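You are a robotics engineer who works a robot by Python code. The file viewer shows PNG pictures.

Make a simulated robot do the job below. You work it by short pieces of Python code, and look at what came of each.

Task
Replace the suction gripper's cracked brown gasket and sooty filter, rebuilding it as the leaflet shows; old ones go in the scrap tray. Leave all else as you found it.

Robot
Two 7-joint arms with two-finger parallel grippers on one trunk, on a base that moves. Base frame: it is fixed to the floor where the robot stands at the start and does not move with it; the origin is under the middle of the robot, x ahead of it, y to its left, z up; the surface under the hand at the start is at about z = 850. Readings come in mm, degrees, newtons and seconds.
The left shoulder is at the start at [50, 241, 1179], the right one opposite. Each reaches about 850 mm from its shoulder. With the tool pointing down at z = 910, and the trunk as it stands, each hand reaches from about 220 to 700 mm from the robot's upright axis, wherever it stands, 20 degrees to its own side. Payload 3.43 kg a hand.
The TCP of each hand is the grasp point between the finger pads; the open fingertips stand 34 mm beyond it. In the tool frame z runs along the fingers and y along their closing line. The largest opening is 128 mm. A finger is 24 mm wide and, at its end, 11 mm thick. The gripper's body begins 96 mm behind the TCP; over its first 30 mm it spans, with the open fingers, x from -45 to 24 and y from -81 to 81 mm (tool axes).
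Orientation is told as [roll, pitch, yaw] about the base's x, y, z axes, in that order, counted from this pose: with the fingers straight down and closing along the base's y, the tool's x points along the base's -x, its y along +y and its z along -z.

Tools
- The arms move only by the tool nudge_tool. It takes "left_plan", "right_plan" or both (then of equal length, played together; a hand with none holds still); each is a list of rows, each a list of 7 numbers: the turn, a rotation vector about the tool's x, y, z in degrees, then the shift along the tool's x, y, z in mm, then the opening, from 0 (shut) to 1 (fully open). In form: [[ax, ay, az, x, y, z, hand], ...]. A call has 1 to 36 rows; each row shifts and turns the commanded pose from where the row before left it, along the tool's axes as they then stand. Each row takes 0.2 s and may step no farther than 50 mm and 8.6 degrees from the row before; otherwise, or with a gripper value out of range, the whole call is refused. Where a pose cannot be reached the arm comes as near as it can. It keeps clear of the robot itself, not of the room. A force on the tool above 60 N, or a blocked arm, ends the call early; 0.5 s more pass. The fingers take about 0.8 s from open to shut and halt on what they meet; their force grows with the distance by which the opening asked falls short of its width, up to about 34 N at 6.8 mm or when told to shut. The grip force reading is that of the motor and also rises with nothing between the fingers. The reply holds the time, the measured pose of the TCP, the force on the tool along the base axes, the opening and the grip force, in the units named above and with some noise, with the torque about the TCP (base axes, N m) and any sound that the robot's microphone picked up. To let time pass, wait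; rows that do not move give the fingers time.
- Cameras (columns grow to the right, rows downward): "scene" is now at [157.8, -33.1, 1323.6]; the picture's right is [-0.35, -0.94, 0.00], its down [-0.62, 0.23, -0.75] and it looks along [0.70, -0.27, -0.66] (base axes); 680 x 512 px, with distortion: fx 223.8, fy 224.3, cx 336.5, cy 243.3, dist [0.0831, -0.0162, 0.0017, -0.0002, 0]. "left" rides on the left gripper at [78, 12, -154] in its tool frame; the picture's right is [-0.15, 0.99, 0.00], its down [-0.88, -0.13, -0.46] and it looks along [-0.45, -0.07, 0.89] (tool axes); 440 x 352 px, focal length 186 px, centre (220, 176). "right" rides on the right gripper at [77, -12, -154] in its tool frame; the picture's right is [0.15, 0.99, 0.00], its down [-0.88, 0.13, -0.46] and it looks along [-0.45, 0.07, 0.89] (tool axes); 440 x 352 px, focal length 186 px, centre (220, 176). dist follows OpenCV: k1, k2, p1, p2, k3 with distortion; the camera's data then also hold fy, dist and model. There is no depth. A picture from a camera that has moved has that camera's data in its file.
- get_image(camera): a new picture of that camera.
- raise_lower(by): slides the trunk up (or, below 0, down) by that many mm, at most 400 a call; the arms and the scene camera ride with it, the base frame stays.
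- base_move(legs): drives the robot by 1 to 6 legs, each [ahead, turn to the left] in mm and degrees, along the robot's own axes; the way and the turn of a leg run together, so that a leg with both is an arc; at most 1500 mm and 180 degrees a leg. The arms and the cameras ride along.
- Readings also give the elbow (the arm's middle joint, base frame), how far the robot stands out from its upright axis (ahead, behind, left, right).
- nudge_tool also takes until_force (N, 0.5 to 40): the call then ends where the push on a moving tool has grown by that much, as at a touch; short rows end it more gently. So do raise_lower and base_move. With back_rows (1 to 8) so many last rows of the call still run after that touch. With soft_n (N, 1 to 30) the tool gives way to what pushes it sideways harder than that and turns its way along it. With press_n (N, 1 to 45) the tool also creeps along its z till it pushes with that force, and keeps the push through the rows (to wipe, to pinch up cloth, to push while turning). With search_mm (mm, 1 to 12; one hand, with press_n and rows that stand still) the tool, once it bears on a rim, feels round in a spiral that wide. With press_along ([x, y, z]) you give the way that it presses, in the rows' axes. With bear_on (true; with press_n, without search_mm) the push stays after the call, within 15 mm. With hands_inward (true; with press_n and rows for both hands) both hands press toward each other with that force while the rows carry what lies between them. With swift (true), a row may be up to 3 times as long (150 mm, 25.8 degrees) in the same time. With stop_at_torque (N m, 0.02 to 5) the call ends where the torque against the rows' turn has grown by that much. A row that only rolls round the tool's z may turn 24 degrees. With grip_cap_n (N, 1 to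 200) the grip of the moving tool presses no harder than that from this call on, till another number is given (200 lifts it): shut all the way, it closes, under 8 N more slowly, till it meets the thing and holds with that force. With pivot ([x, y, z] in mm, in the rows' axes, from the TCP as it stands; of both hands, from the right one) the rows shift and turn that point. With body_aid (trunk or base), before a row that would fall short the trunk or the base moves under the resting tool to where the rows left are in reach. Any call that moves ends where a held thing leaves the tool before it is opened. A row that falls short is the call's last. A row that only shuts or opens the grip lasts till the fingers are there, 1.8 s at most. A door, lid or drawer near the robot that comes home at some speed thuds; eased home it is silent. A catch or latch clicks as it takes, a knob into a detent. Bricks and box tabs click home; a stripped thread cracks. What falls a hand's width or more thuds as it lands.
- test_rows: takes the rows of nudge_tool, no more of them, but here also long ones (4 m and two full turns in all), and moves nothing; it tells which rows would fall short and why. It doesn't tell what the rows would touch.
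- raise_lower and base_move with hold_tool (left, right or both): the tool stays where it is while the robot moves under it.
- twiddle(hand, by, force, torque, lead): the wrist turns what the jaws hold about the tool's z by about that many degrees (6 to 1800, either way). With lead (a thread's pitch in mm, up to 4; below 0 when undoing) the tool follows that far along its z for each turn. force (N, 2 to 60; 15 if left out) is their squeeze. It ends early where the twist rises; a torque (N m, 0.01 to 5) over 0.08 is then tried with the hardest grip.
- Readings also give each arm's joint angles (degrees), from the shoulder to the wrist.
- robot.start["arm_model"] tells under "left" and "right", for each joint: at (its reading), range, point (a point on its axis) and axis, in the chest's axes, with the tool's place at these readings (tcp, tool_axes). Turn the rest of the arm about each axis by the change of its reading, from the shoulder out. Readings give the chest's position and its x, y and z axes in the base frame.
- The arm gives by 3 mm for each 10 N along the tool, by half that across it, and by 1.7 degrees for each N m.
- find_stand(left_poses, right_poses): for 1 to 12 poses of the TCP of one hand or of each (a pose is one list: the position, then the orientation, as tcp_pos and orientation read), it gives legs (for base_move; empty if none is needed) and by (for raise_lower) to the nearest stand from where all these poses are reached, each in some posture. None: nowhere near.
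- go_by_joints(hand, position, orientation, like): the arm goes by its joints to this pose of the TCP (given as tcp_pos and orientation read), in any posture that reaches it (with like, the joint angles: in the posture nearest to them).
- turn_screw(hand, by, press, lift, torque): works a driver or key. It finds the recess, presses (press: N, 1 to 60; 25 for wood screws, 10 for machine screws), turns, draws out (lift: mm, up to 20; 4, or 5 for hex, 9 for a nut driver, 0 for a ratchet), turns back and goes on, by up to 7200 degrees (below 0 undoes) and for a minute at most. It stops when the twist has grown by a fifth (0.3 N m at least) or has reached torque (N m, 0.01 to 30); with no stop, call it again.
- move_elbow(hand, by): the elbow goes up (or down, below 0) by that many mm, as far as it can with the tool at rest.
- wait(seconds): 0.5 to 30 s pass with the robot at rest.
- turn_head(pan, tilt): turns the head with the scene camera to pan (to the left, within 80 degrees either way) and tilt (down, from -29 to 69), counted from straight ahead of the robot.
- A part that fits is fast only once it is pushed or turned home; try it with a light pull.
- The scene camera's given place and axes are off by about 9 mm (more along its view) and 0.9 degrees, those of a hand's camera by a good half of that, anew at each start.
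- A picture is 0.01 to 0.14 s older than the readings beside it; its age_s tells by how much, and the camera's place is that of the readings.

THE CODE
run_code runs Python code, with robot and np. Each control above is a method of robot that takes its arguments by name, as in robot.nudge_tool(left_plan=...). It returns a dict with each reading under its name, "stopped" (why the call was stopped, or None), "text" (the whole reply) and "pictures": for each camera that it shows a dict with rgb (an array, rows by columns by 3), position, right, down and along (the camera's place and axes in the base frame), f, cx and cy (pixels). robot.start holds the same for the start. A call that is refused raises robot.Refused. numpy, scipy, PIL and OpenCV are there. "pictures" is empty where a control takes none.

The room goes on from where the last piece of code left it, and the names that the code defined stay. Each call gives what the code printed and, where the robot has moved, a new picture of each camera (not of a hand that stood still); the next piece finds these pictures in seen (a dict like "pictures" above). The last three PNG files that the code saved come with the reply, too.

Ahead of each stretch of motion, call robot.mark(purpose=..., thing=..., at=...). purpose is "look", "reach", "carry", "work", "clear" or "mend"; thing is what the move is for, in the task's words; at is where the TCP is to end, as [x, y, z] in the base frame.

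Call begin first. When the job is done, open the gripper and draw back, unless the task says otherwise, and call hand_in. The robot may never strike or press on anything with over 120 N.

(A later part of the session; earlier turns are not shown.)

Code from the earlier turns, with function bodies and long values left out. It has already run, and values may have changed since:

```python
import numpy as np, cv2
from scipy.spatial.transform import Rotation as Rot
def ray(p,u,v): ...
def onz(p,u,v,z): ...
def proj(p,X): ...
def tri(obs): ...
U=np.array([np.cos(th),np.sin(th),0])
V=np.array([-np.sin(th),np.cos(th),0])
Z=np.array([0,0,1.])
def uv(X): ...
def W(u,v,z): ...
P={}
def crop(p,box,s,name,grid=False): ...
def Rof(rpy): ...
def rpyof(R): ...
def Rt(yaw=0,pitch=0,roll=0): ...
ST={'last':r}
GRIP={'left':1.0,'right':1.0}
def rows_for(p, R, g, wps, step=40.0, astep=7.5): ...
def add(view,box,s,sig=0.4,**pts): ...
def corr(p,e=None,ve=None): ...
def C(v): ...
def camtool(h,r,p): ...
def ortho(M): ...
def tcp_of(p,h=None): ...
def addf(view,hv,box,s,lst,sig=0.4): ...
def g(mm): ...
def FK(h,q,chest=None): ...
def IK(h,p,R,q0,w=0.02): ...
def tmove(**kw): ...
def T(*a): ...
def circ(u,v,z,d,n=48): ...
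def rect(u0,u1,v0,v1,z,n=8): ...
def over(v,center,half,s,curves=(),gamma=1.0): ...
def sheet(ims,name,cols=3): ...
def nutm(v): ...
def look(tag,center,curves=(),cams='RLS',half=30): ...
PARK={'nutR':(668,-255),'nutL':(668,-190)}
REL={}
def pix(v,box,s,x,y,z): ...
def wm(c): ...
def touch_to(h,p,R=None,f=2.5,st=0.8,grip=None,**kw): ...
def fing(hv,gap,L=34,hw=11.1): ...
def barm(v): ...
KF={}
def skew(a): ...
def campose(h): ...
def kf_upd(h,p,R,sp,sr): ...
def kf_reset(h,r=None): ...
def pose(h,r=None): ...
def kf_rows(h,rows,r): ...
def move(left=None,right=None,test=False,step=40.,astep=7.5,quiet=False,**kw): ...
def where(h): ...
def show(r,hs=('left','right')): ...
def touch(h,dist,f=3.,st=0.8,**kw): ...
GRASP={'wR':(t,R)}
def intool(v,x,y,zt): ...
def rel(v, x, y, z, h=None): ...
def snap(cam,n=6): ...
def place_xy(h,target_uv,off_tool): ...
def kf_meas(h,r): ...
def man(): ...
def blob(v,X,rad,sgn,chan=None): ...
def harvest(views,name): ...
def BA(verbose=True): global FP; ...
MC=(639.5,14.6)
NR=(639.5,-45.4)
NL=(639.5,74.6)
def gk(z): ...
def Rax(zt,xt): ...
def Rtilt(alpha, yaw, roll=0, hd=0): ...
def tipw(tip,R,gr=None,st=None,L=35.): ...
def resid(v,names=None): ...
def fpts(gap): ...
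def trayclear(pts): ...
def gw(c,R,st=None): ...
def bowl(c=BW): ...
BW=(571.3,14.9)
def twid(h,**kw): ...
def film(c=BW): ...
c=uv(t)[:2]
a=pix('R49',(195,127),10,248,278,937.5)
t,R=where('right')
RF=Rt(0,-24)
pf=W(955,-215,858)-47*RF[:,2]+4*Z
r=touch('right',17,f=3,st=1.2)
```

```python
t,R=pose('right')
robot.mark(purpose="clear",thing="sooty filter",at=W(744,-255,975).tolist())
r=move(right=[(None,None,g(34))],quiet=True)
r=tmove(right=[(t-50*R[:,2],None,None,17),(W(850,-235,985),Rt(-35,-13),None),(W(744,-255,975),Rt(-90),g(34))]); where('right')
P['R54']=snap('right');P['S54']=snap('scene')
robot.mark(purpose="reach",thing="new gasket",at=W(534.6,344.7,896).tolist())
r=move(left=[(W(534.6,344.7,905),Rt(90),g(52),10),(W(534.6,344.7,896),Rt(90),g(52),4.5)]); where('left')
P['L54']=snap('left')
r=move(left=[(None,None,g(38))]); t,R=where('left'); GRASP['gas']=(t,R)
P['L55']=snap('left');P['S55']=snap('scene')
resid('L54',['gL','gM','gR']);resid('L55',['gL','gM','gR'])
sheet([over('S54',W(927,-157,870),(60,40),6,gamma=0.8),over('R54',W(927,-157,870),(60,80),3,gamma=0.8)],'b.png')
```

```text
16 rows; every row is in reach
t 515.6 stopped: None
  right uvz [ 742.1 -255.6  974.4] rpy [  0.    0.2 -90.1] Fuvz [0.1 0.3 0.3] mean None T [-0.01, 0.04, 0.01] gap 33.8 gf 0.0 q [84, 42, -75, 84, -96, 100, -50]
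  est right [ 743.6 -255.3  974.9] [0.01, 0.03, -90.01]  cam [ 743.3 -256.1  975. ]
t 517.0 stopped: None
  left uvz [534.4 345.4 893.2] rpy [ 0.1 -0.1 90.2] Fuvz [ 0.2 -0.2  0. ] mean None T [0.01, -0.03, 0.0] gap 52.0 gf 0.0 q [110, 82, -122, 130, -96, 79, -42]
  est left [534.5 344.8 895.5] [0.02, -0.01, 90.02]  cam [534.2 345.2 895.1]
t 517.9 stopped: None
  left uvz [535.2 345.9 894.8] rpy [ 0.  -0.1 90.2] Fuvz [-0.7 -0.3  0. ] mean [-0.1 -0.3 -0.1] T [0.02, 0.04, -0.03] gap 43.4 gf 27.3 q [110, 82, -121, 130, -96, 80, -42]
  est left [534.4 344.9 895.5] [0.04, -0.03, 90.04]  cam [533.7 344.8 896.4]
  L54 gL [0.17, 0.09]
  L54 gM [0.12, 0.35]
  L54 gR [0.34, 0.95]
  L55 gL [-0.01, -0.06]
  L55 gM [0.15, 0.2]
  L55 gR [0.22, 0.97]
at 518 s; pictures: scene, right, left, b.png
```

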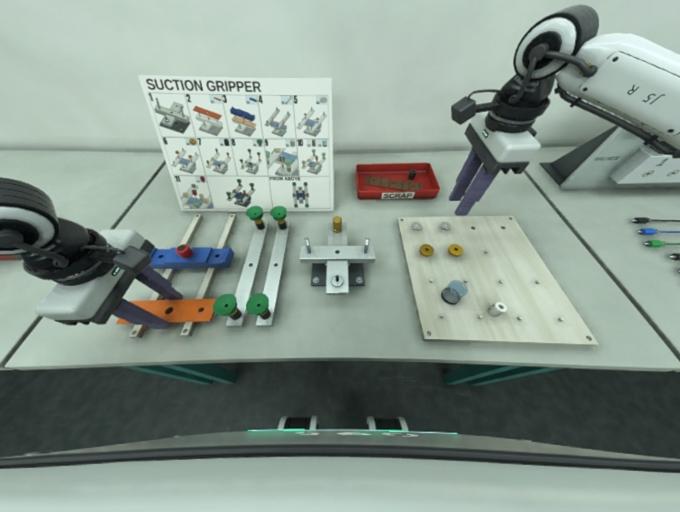

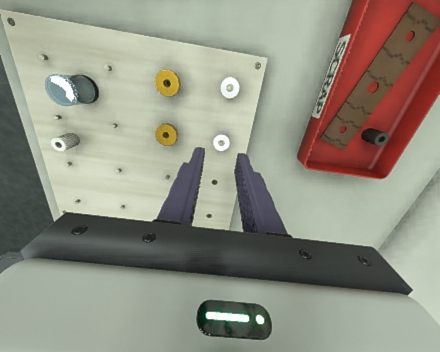

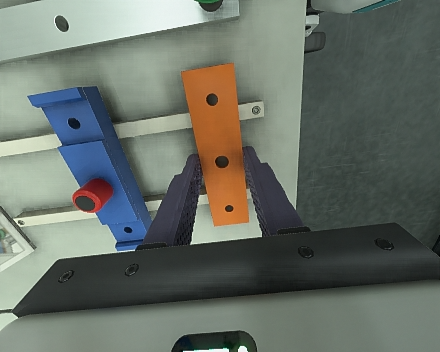

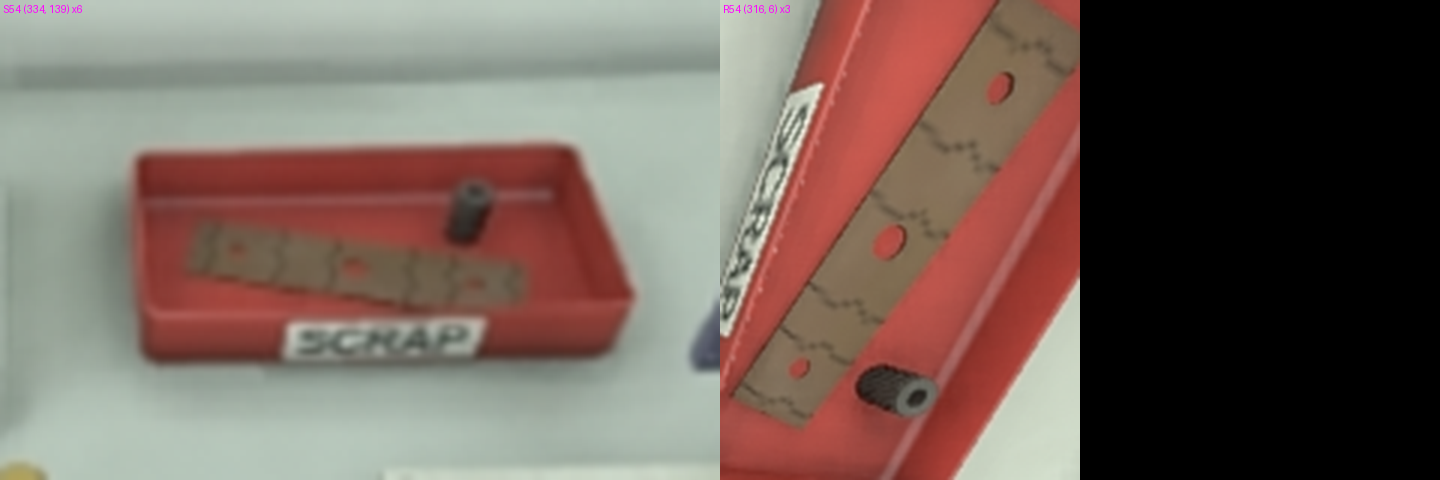

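```python
t,R=pose('left')
robot.mark(purpose="carry",thing="new gasket",at=W(*MC,944).tolist())
r=tmove(left=[(t+12*Z,None,None,6),(W(540,342,965),None,None,25),(W(580,260,1005),None,None),(W(632,80,1018),None,None),(W(639.4,22,1014),Rt(90),None,25),(W(639.4,14.9,1001),Rt(90),None,8)]); t,R=where('left')
P['L56']=snap('left',10);P['S56']=snap('scene',10)
def holes(v,zt,pts,rad,sgn=-1):
    t,R=tcp_of(P[v]); out=[]
    for x in pts:
        b=blob(v,t+R@np.array([x,0,zt]),rad,sgn,0); out.append(None if b is None else intool(v,*b[0],zt))
    return out
print(holes('L55',30.7,(60,-60),5),holes('L55',30.7,(0,),7))
cs=[circ(*NR,958.7,6),circ(*NL,958.7,6),circ(*NR,uv(t)[2]-30.7,10),circ(*NL,uv(t)[2]-30.7,10)]
resid('L56',['kFR','kBR','sBL'])
sheet([over('L56',W(*NR,965),16,15),over('L56',W(*NR,965),16,15,cs),over('L56',W(*NL,965),16,15,cs)],'a.png')
sheet([over('S56',W(*MC,950),(55,35),10,cs)],'b.png')
```

```text
18 rows; every row is in reach
t 521.9 stopped: None
  left uvz [ 639.4   15.9 1000.1] rpy [ 0.1 -0.1 90.2] Fuvz [ 0.1  0.1 -0.1] mean None T [0.02, -0.04, -0.03] gap 43.6 gf 26.9 q [111, 14, -105, 94, -70, 80, -14]
  est left [ 639.3   15.  1000.9] [0.02, -0.02, 90.01]  cam [ 638.3   15.  1001.3]
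[array([59.6,  0. , 30.7]), array([-59.7,  -0.2,  30.7])] [array([ 0. ,  0.1, 30.7])]
  L56 kFR [0.09, -0.45]
at 522 s; pictures: scene, left, a.png, b.png
```

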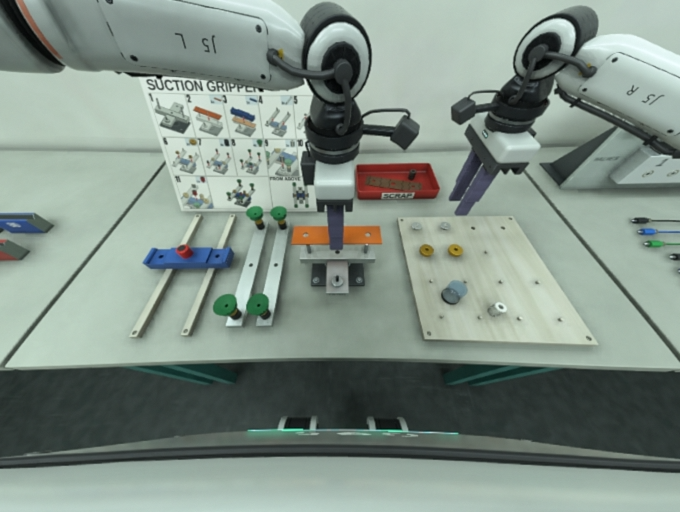

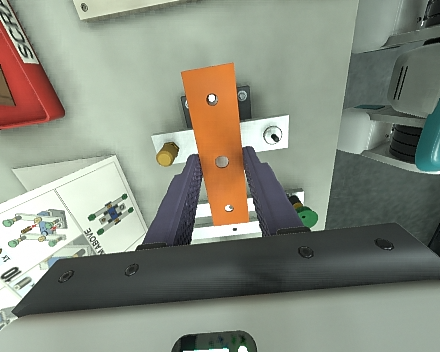

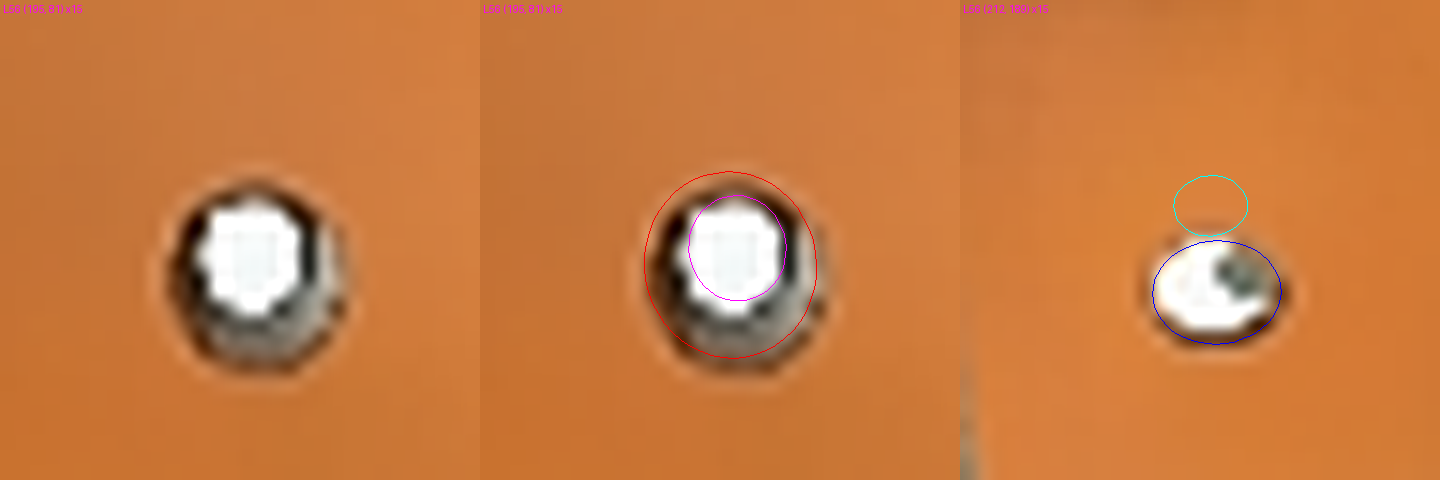

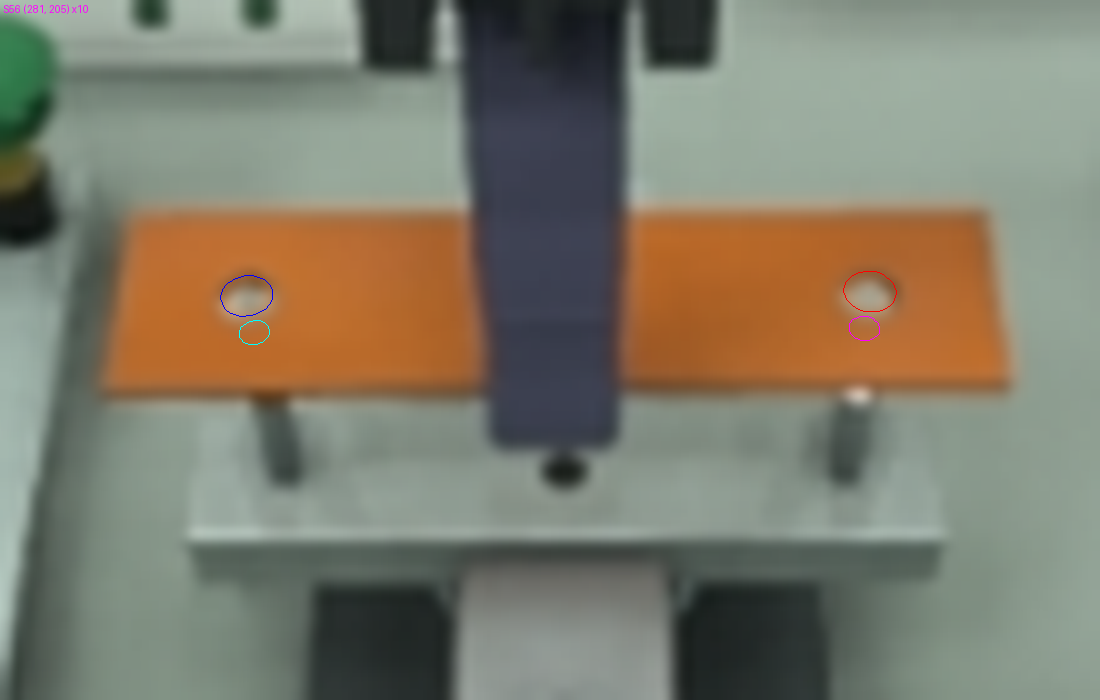

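```python
t,R=pose('left'); tt=uv(t); c=(tt[0]+0.6,tt[1]-0.3)
r=move(left=[(W(*c,997),None,None,2),(W(*c,987),None,None,1.7),(W(*c,948),None,None,4),(W(*c,940.5),None,None,0.8)],until_force=3.5); t,R=where('left')
P['L57']=snap('left');P['S57']=snap('scene')
cs=[rect(617.5,661.5,-70.4,99.6,912.5)]
sheet([over('L57',W(*NR,925),20,12),over('L57',W(*NL,925),20,12)],'a.png')
sheet([over('S57',W(*MC,925),(55,30),10,cs)],'b.png')
```

```text
t 525.1 stopped: stopped in row 14 (left hand): the force on the tool changed by as much as was asked; the commanded pose now lies on the row's line, as far along as the tool got
  left uvz [641.   15.5 972.3] rpy [ 0.   0.  90.2] Fuvz [-0.3  0.   0.5] mean None T [-0.03, -0.02, 0.01] gap 43.6 gf 27.0 q [108, 13, -106, 95, -73, 77, -13]
  est left [639.9  14.8 974.1] [0.03, -0.02, 90.01]  cam [638.9  14.5 975.3]
at 525 s; pictures: scene, left, a.png, b.png
```

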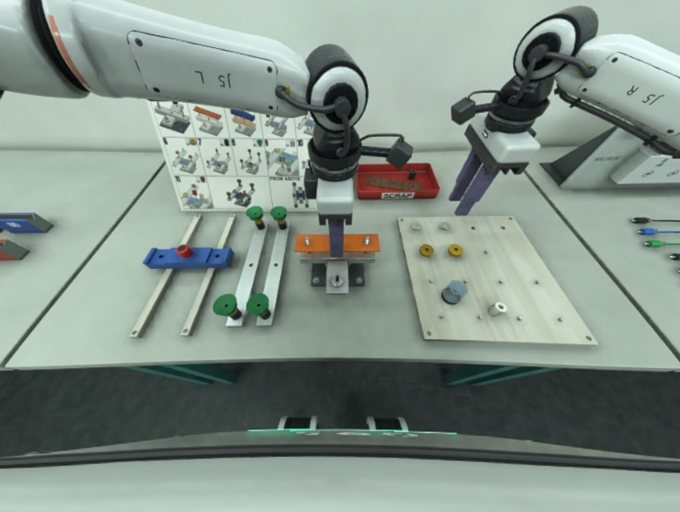

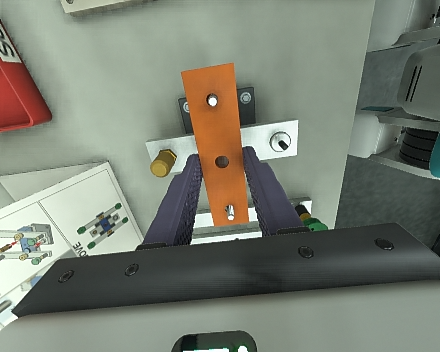

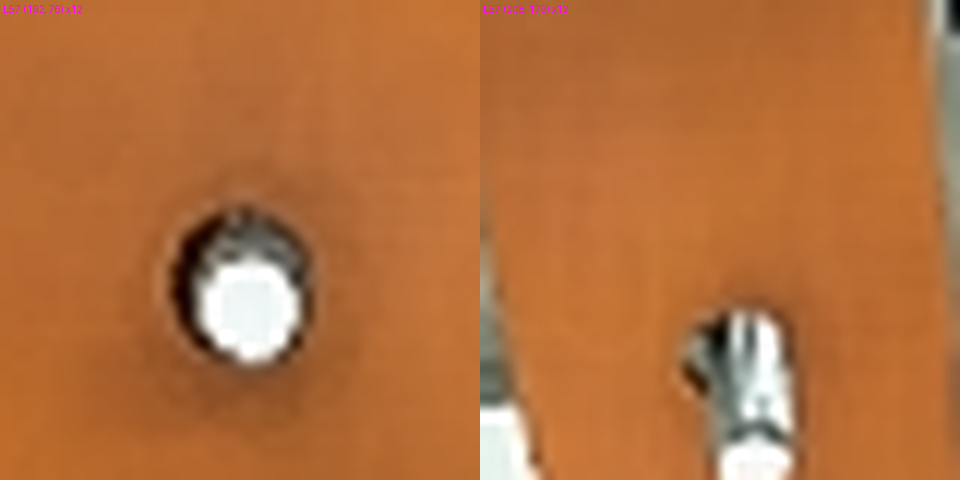

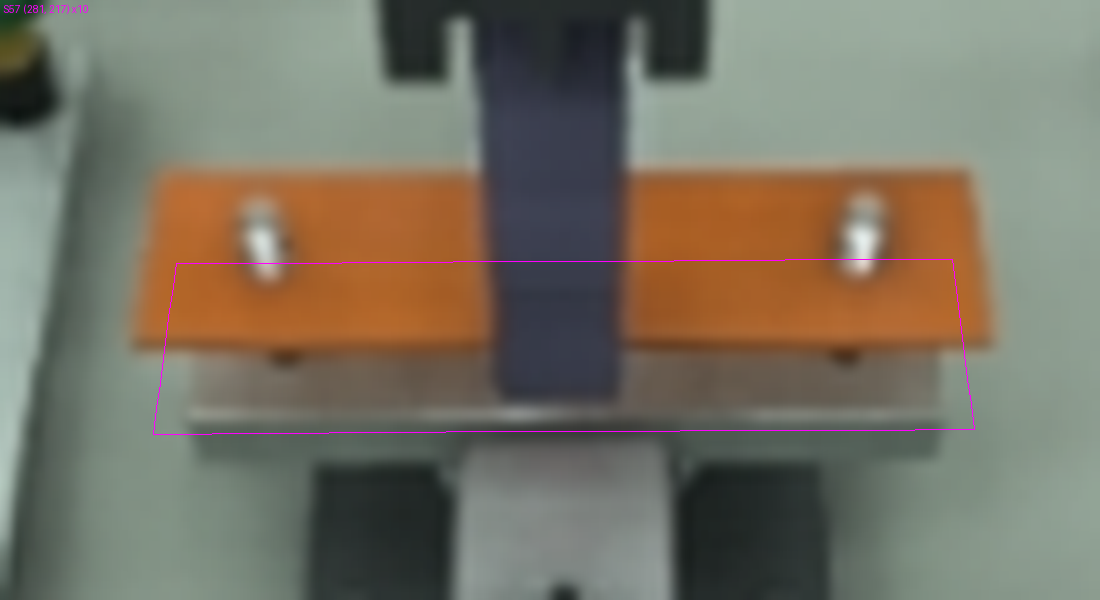

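```python
t,R=pose('left'); tt=uv(t); c=(tt[0]-0.8,tt[1]); R2=Rot.from_rotvec(Z*0.25,degrees=True).as_matrix()@R
r=move(left=[(W(*c,tt[2]),R2,None,2),(W(*c,968),None,None,1.5),(W(*c,948),None,None,3.4),(W(*c,940.5),None,None,0.8)],until_force=3.5); t,R=where('left')
P['L58']=snap('left');P['S58']=snap('scene')
sheet([over('L58',W(*NR,925),20,12),over('L58',W(*NL,925),20,12)],'a.png')
sheet([over('S58',W(*MC,925),(55,30),10,cs)],'b.png')
```

```text
t 526.4 stopped: stopped in row 4 (left hand): the force on the tool changed by as much as was asked; the commanded pose now lies on the row's line, as far along as the tool got
  left uvz [640.4  15.6 972.1] rpy [ 0.1 -0.1 90.2] Fuvz [-0.1  0.5  0.1] mean None T [-0.03, 0.03, -0.01] gap 43.6 gf 26.4 q [108, 13, -106, 95, -73, 77, -13]
  est left [639.1  14.8 973.9] [0.05, -0.02, 90.23]  cam [638.4  14.5 975. ]
at 526 s; pictures: scene, a.png, b.png
```

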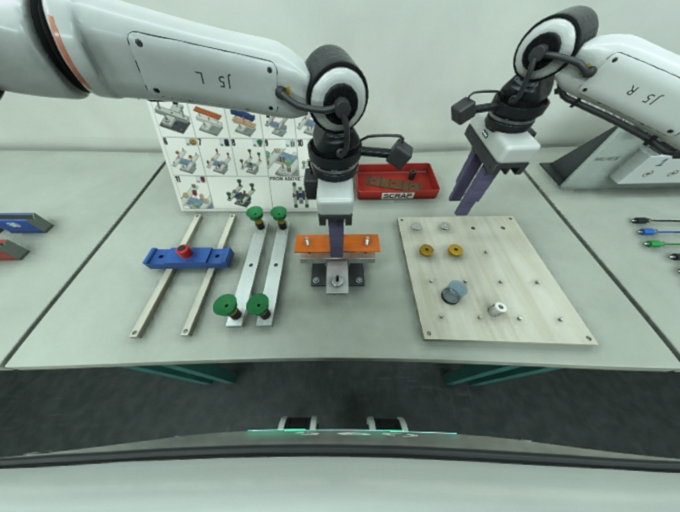

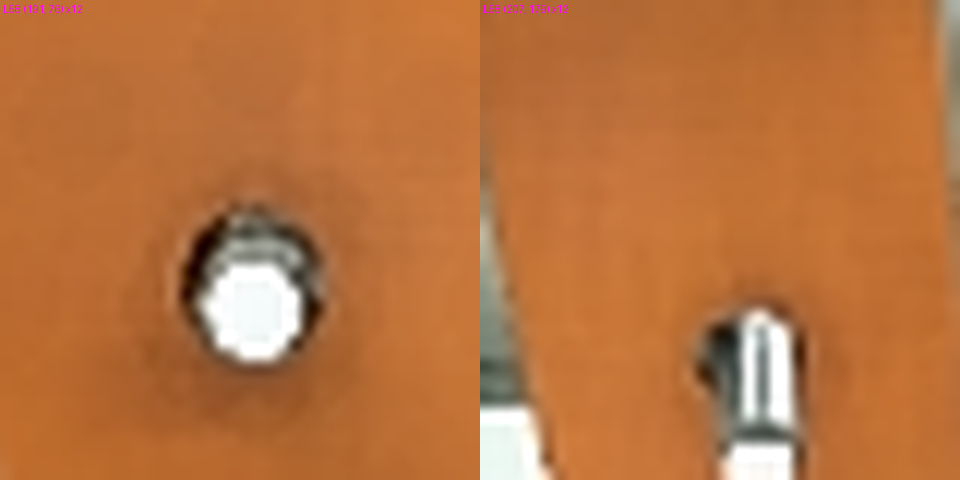

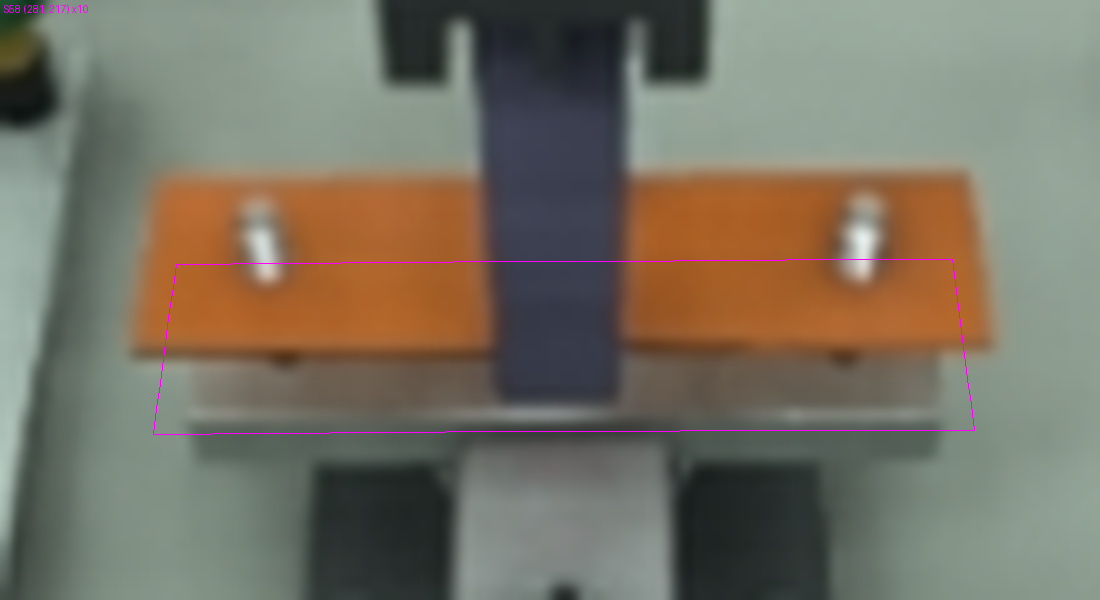

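```python
robot.mark(purpose="work",thing="new gasket",at=W(*MC,944).tolist())
t0,R0k=pose('left')
def raw(h,rows,**kw):
    rows=[[float(x) for x in w]+([GRIP[h]] if len(w)==6 else []) for w in rows]
    r=robot.nudge_tool(**{h+'_plan':rows},**kw); ST['last']=r; GRIP[h]=rows[-1][6]
    k=KF[h]; p,R=k['p'].copy(),k['R'].copy()
    for w in rows: p=p+R@np.array(w[3:6]); R=R@Rot.from_rotvec(w[:3],degrees=True).as_matrix()
    k['p'],k['R']=p,R; k['P'][2,2]+=400; k['P'][0,0]+=(9 if 'search_mm' in kw or 'soft_n' in kw else 0.05); k['P'][1,1]+=(9 if 'search_mm' in kw or 'soft_n' in kw else 0.05)
    kf_meas(h,r); show(r,[h]); where(h); return r
r=raw('left',[[0]*6]*5,press_n=4)
```

```text
t 527.6 stopped: None
  left uvz [640.1  17.4 964.5] rpy [ 0.1 -0.1 90.2] Fuvz [-0.6 -0.2 -0.8] mean [ 0.2 -0.1 -0.4] T [0.02, 0.02, 0.02] gap 43.6 gf 26.9 q [108, 13, -107, 95, -74, 76, -12]
  est left [638.8  15.3 966.2] [0.06, -0.04, 90.21]  cam [637.3  15.3 967.3]
at 528 s; pictures: scene, left
```

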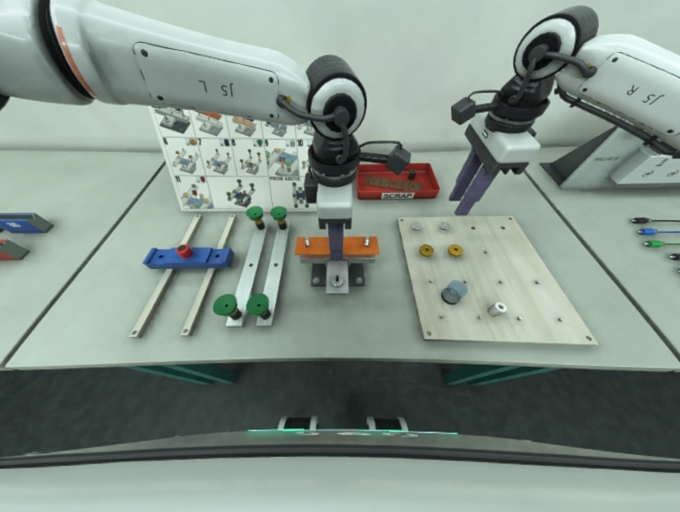

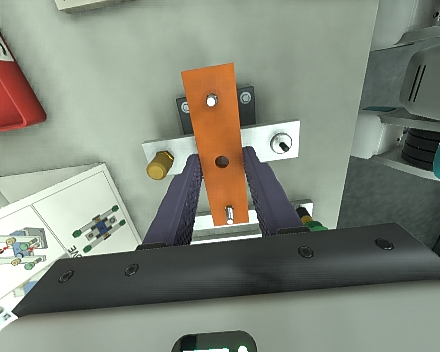

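```python
t,R=pose('left'); tt=uv(t)
r=move(left=[(W(tt[0],tt[1],948),None,None,3.1),(W(tt[0],tt[1],939.5),None,None,0.85)],until_force=4.5); t,R=where('left')
P['L59']=snap('left');P['S59']=snap('scene')
print(holes('L59',30.7,(0,),7))
sheet([over('L59',W(*NR,925),20,12),over('L59',W(*NL,925),20,12)],'a.png')
sheet([over('S59',W(*MC,925),(55,30),10,cs)],'b.png')
```

```text
t 531.2 stopped: stopped in row 15 (left hand): the force on the tool changed by as much as was asked; the commanded pose now lies on the row's line, as far along as the tool got
  left uvz [639.   16.6 942.8] rpy [ 0.1  0.  90.2] Fuvz [-0.  -0.9  0.5] mean None T [-0.03, -0.01, -0.01] gap 43.6 gf 26.5 q [105, 13, -108, 95, -76, 74, -12]
  est left [638.9  15.4 943.7] [0.08, -0.03, 90.2]  cam [639.   15.  944.2]
[array([-0.2,  0.5, 30.7])]
at 531 s; pictures: scene, left, a.png, b.png
```

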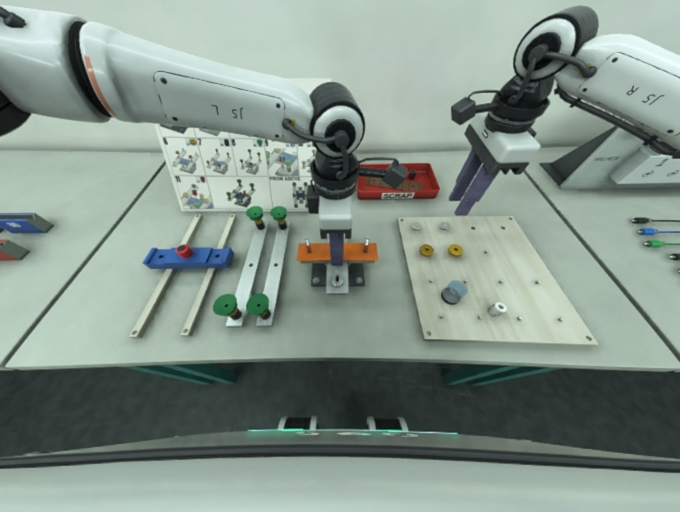

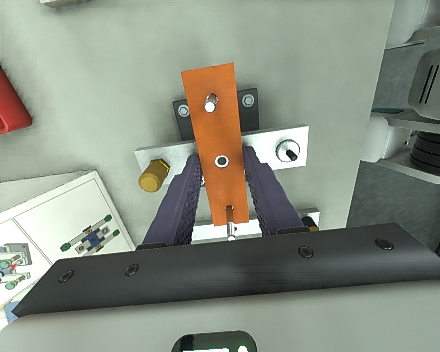

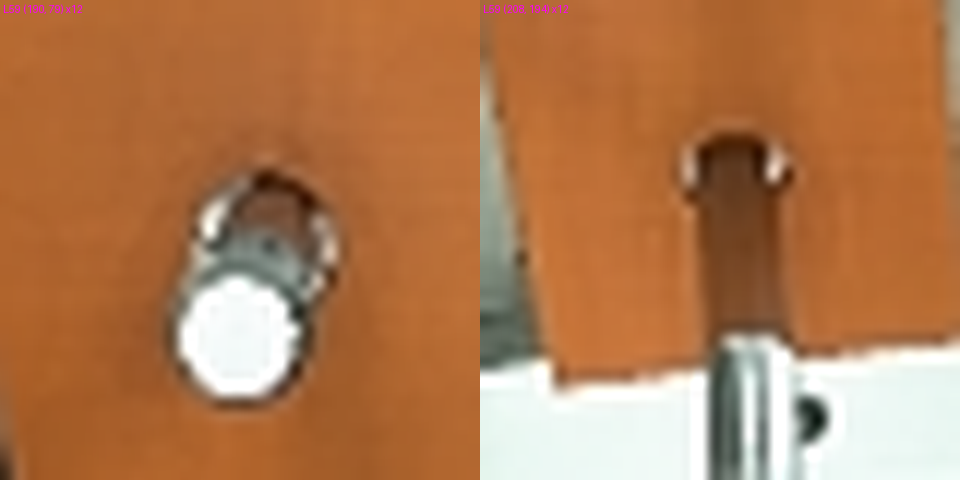

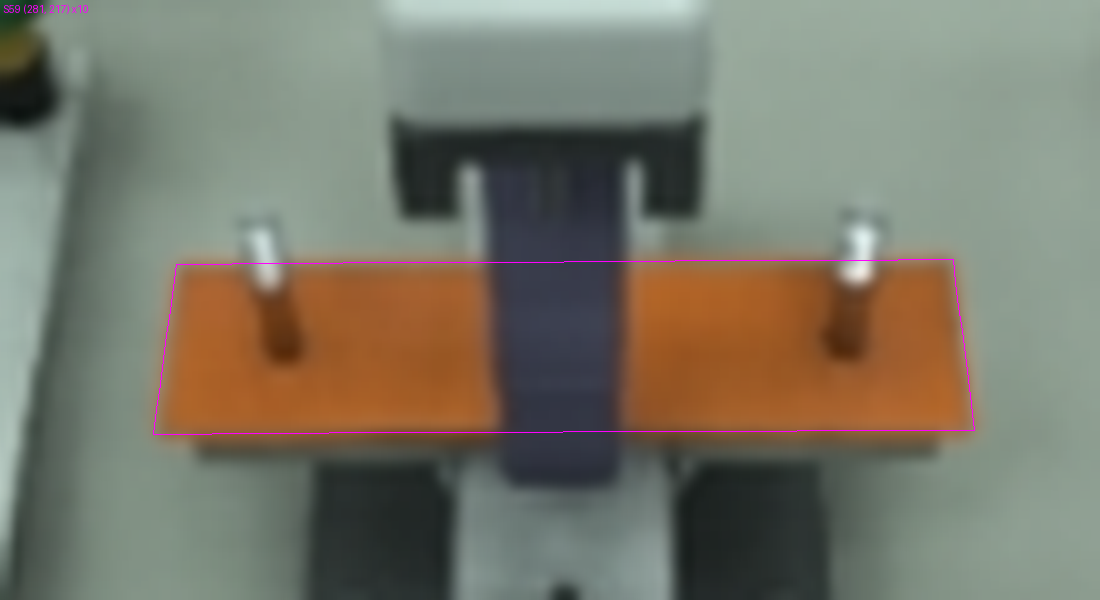

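```python
t,R=pose('left'); REL['gas']=(t,R)
robot.mark(purpose="clear",thing="new gasket",at=(t+60*Z).tolist())
r=move(left=[(None,None,g(54))],quiet=True)
tm,Rm=REL['man']
robot.mark(purpose="reach",thing="blue block",at=tm.tolist())
r=tmove(left=[(t+20*Z,None,None,10),(W(639,20,1003),None,None,25),(W(645,200,1005),Rm,None),(W(650,335,972),Rm,None),(tm+40*Z,Rm,None),(tm+0.3*Z,Rm,g(52),13)]); where('left')
r=move(left=[(None,None,0.)]); where('left')
P['L60']=snap('left');P['S60']=snap('scene')
def shift(a,b,box):
    A=cv2.cvtColor(P[a]['rgb'],cv2.COLOR_RGB2GRAY)[box[1]:box[3],box[0]:box[2]].astype(np.float32); B=cv2.cvtColor(P[b]['rgb'],cv2.COLOR_RGB2GRAY)[box[1]:box[3],box[0]:box[2]].astype(np.float32)
    w=np.eye(2,3,dtype=np.float32); cc,w=cv2.findTransformECC(A,B,w,cv2.MOTION_TRANSLATION); return np.round(w[:,2].astype(float),2).tolist(),round(cc,3)
for k in ('L35','L36'): print(k,shift(k,'L60',(190,70,232,84)),shift(k,'L60',(207,152,238,195)),shift(k,'L60',(219,204,243,222)))
sheet([over('S60',W(*MC,925),(55,30),10,cs)],'b.png')
```

```text
18 rows; every row is in reach
t 536.1 stopped: None
  left uvz [650.2 346.1 904.3] rpy [-0.2  0.  90. ] Fuvz [-0.9  1.  -0.2] mean None T [0.03, -0.02, -0.03] gap 52.3 gf 0.0 q [106, 64, -117, 106, -87, 76, -50]
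  est left [650.  345.1 905.6] [0.04, -0.06, 90.06]  cam [649.7 345.2 906.1]
t 537.2 stopped: None
  left uvz [650.1 346.1 904.4] rpy [-0.1  0.  90. ] Fuvz [ 0.3 -0.2 -0.4] mean [-0.1 -0.1 -0.1] T [0.09, -0.06, 0.04] gap 40.2 gf 33.9 q [106, 64, -117, 106, -86, 76, -50]
  est left [650.  345.1 905.6] [0.04, -0.06, 90.06]  cam [649.7 345.2 906.2]
L35 ([2.53, 0.02], 0.975) ([-0.31, 0.04], 0.966) ([0.17, 0.2], 0.967)
L36 ([2.16, 0.07], 0.977) ([-0.18, 0.06], 0.984) ([0.2, 0.23], 0.943)
at 537 s; pictures: scene, left, b.png
```

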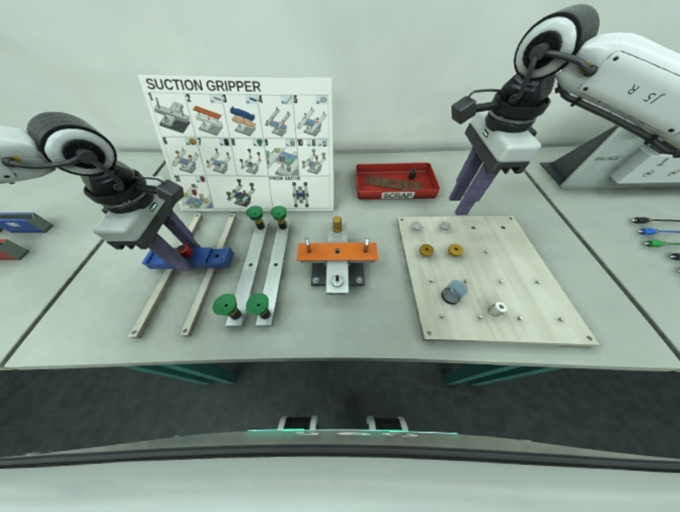

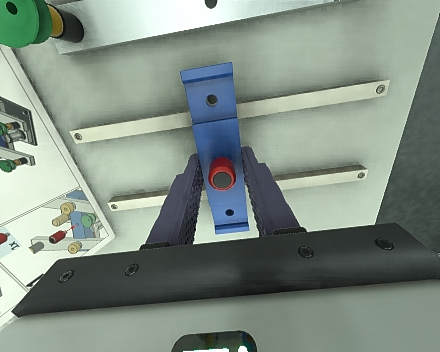

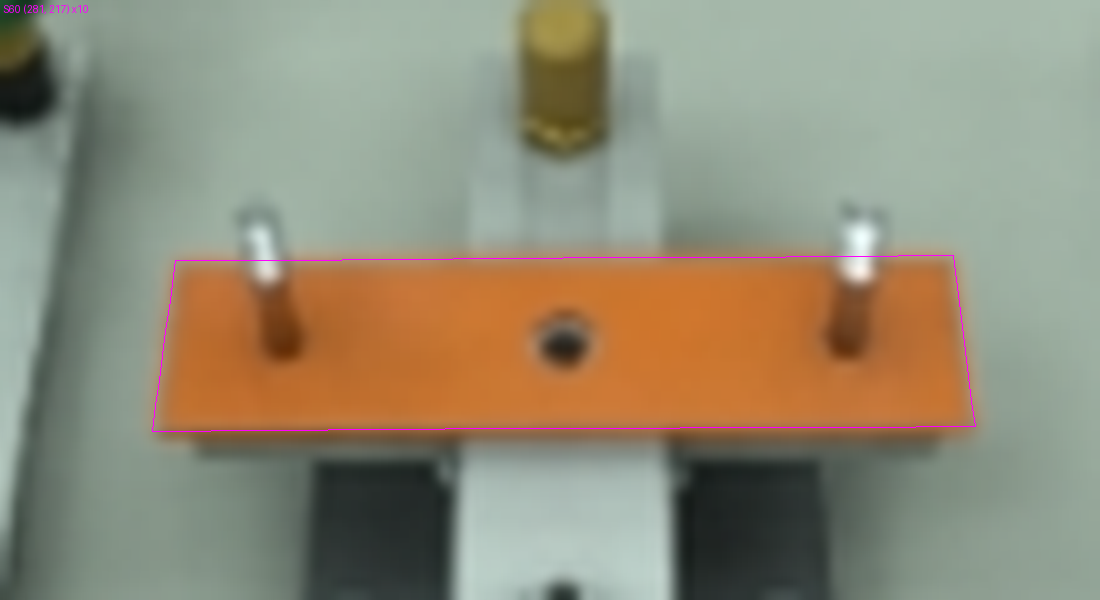

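```python
t,R=pose('left'); tg,Rg=GRASP['man']; c=uv(tg)[:2]+[0.1,0]
robot.mark(purpose="carry",thing="blue block",at=tg.tolist())
r=tmove(left=[(t+12*Z,None,None,6),(W(650,335,965),None,None,25),(W(645,220,1015),None,None,34),(W(c[0],40,1026),Rg,None,34),(W(c[0],c[1]+2,1021),Rg,None,15),(W(*c,1008),Rg,None,7)]); t,R=where('left')
P['L61']=snap('left',10);P['S61']=snap('scene',10)
def blk(v):
    z=uv(tcp_of(P[v])[0])[2]; return [circ(*NR,958.7,6),circ(*NR,z-24.7,9.5),circ(*NR,z-44.3,9.5),circ(*NL,z-24.7,9.5)]
resid('L61',['kFR','kBR','sBL'])
sheet([over('L61',W(*NR,975),12,20),over('L61',W(*NR,975),12,20,blk('L61')),over('L61',W(*NL,980),12,20,blk('L61')),over('L35',W(*NR,980),12,20),over('L35',W(*NR,980),12,20,blk('L35')),over('L35',W(*NL,985),12,20,blk('L35'))],'a.png')
```

```text
18 rows; every row is in reach
t 541.3 stopped: None
  left uvz [ 640.1   14.1 1008.4] rpy [-0.1  0.  90. ] Fuvz [-0.4 -0.5 -3.1] mean None T [-0.02, 0.0, 0.02] gap 40.2 gf 34.0 q [111, 14, -104, 94, -70, 80, -14]
  est left [ 639.2   15.  1007.7] [-0.02, -0.04, 90.01]  cam [ 639.    14.9 1006.6]
  L61 kFR [0.82, 0.1]
at 541 s; pictures: scene, left, a.png
```

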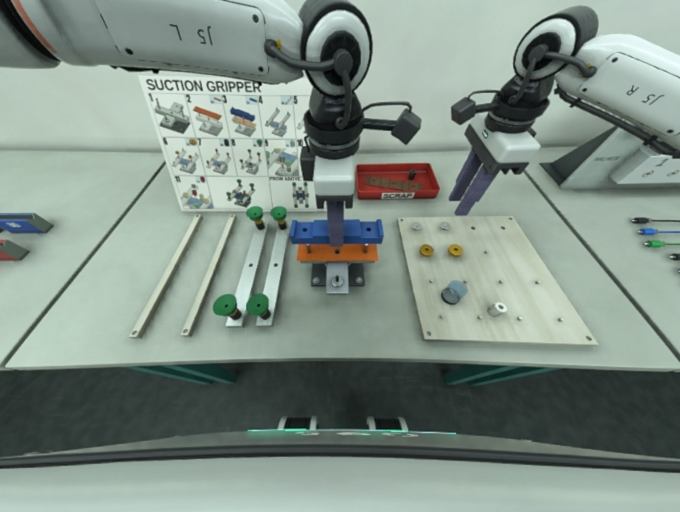

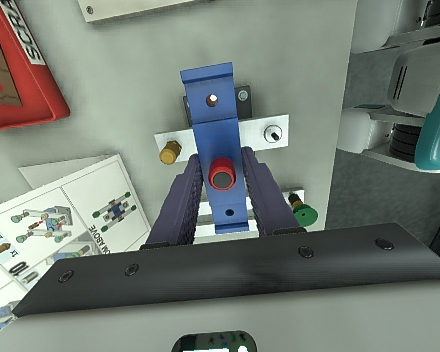

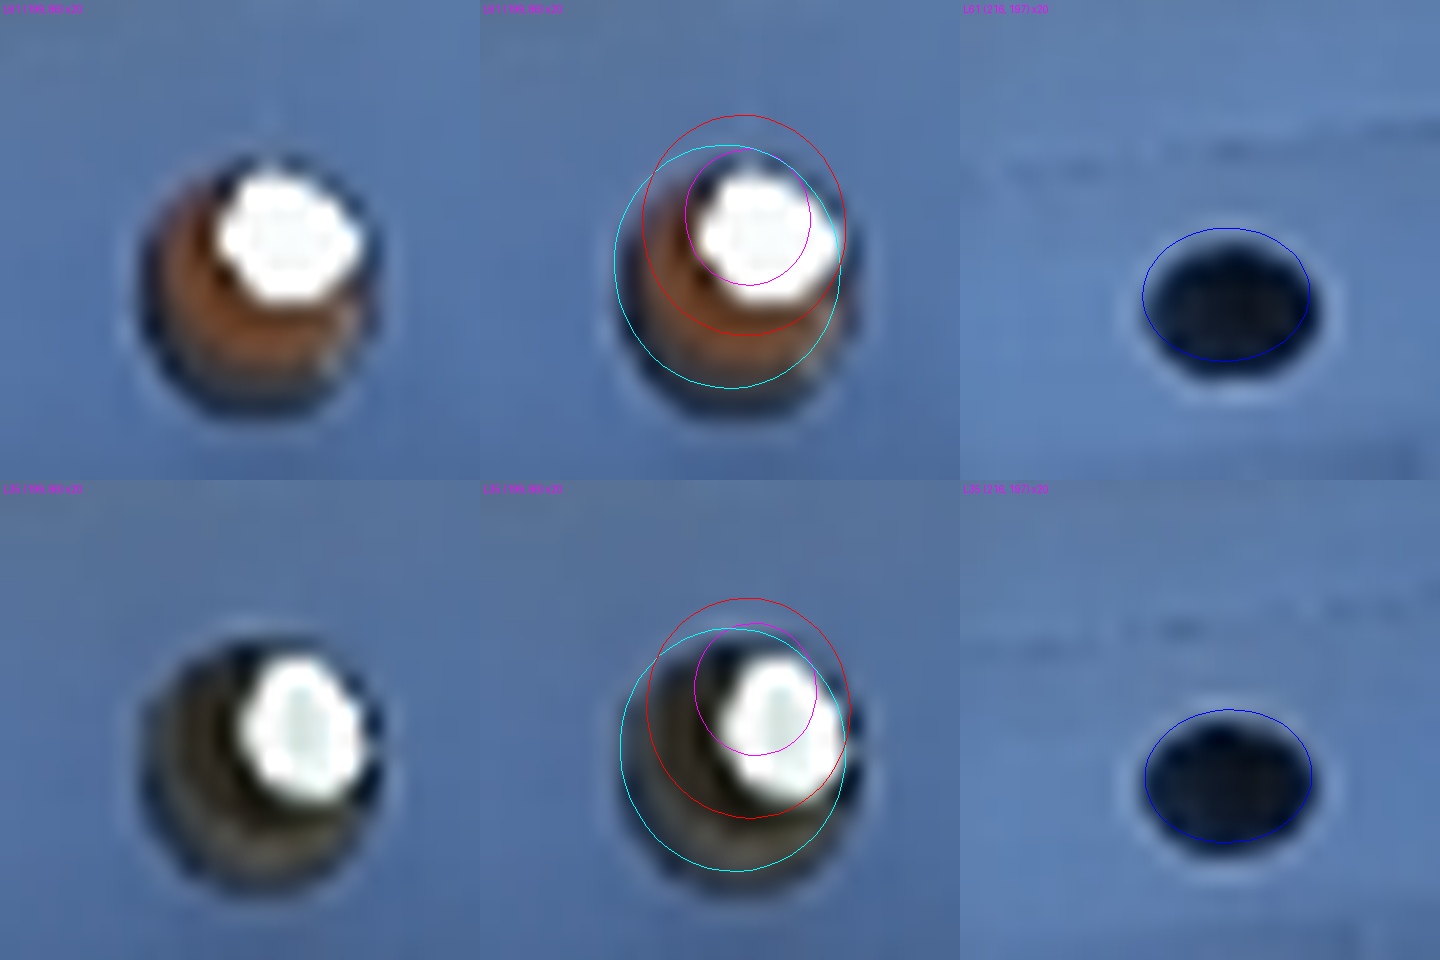

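```python
t,R=pose('left'); tt=uv(t); c=(tt[0]-0.3,tt[1])
r=move(left=[(W(*c,999),None,None,1.5),(W(*c,961),None,None,2.8),(W(*c,952.5),None,None,0.85)],until_force=8); t,R=where('left')
P['L62']=snap('left');P['S62']=snap('scene')
cs2=[rect(619.5,659.5,-70.4,99.6,938.8),rect(619.5,659.5,-70.4,99.6,912.5)]
sheet([over('L62',W(*NR,940),20,12),over('L62',W(*NL,940),20,12)],'a.png')
sheet([over('S62',W(*MC,925),(55,30),10,cs2)],'b.png')
```

```text
t 548.0 stopped: stopped in row 30 (left hand): the force on the tool changed by as much as was asked; the commanded pose now lies on the row's line, as far along as the tool got
  left uvz [638.4  16.  954.8] rpy [-0.1  0.  90. ] Fuvz [-2.1 -0.1 -2.8] mean None T [-0.05, 0.04, 0.0] gap 40.2 gf 34.5 q [106, 13, -107, 96, -75, 76, -12]
  est left [638.5  15.2 955.8] [-0.03, -0.04, 89.99]  cam [637.8  15.  956.5]
at 548 s; pictures: scene, left, a.png, b.png
```

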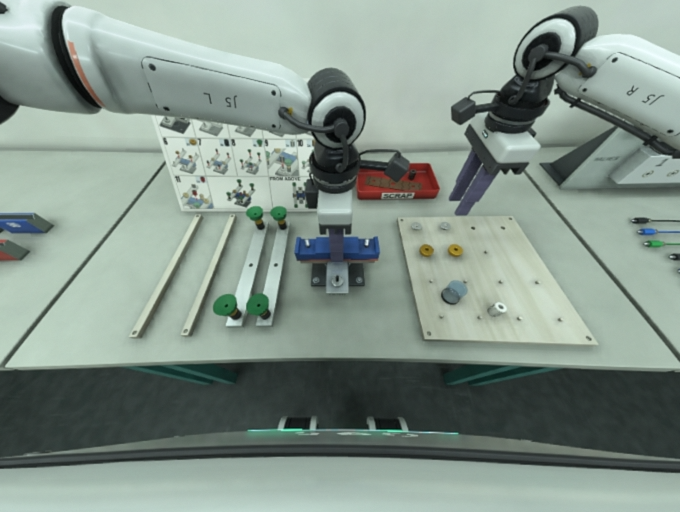

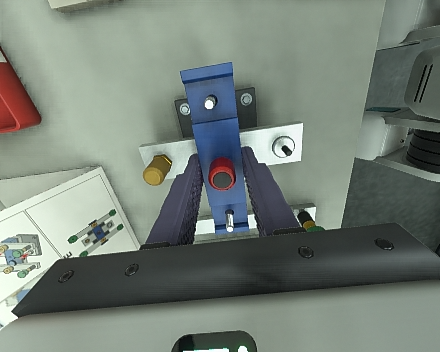

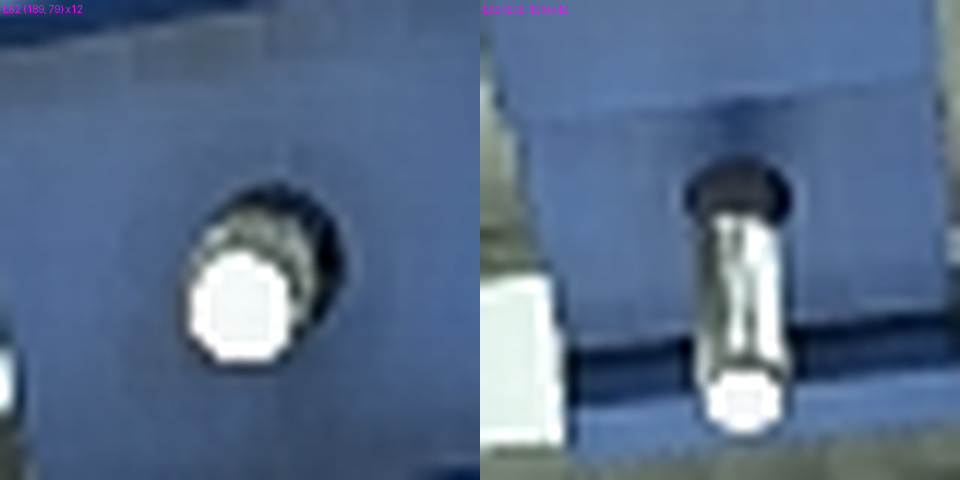

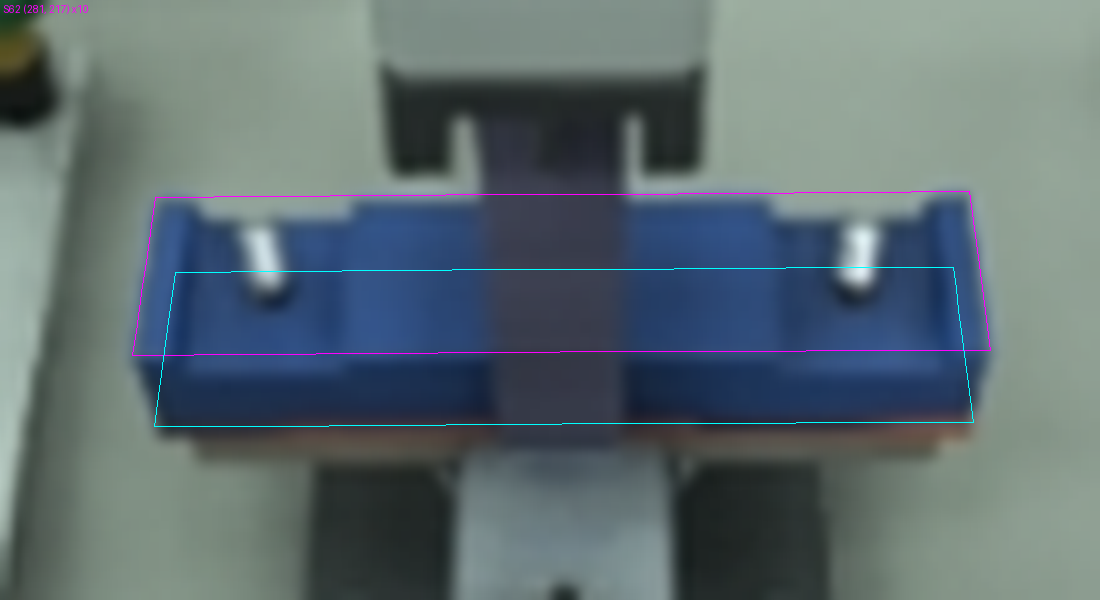

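```python
t,R=pose('left')
robot.mark(purpose="clear",thing="blue block",at=(t+55*Z).tolist())
r=move(left=[(None,None,g(54))],quiet=True)
tb,Rb=REL['barR']
robot.mark(purpose="reach",thing="right bar",at=tb.tolist())
r=tmove(left=[(t+25*Z,None,None,12),(W(639,16,1006),None,None,25),(W(639,35,1018),Rt(80),None),(W(639.5,135,1005),Rt(25),g(46)),(W(639.7,157.4,950),Rb,g(42)),(tb+20*Z,Rb,None,20),(tb,Rb,None,10)]); where('left')
r=move(left=[(None,None,0.)]); where('left')
P['L63']=snap('left');P['S63']=snap('scene')
print(shift('L30','L63',(212,150,232,170)),shift('L30','L63',(150,5,235,50)))
sheet([over('S63',W(*MC,925),(55,30),10,cs2)],'b.png')
sheet([over('L63',W(*MC,925)+60*V,(80,60),7)],'a.png')
```

```text
23 rows; every row is in reach
t 553.5 stopped: None
  left uvz [641.  158.1 891.6] rpy [0.  0.2 0.4] Fuvz [-0.3 -0.4 -1. ] mean None T [-0.0, -0.02, 0.02] gap 41.8 gf 0.0 q [96, 39, -106, 108, -90, 76, -111]
  est left [639.7 157.6 891.8] [-0.03, 0.05, 0.08]  cam [639.3 158.  893.9]
t 554.3 stopped: None
  left uvz [640.9 158.  891.7] rpy [0.1 0.2 0.4] Fuvz [ 0.3  0.7 -0.7] mean [0.1 0.3 0. ] T [0.06, -0.05, -0.01] gap 29.5 gf 34.5 q [96, 38, -106, 108, -90, 76, -111]
  est left [639.7 157.6 891.8] [-0.03, 0.05, 0.08]  cam [639.2 157.9 894. ]
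([0.05, -0.72], 0.995) ([0.92, -0.1], 0.992)
at 554 s; pictures: scene, left, b.png, a.png
```

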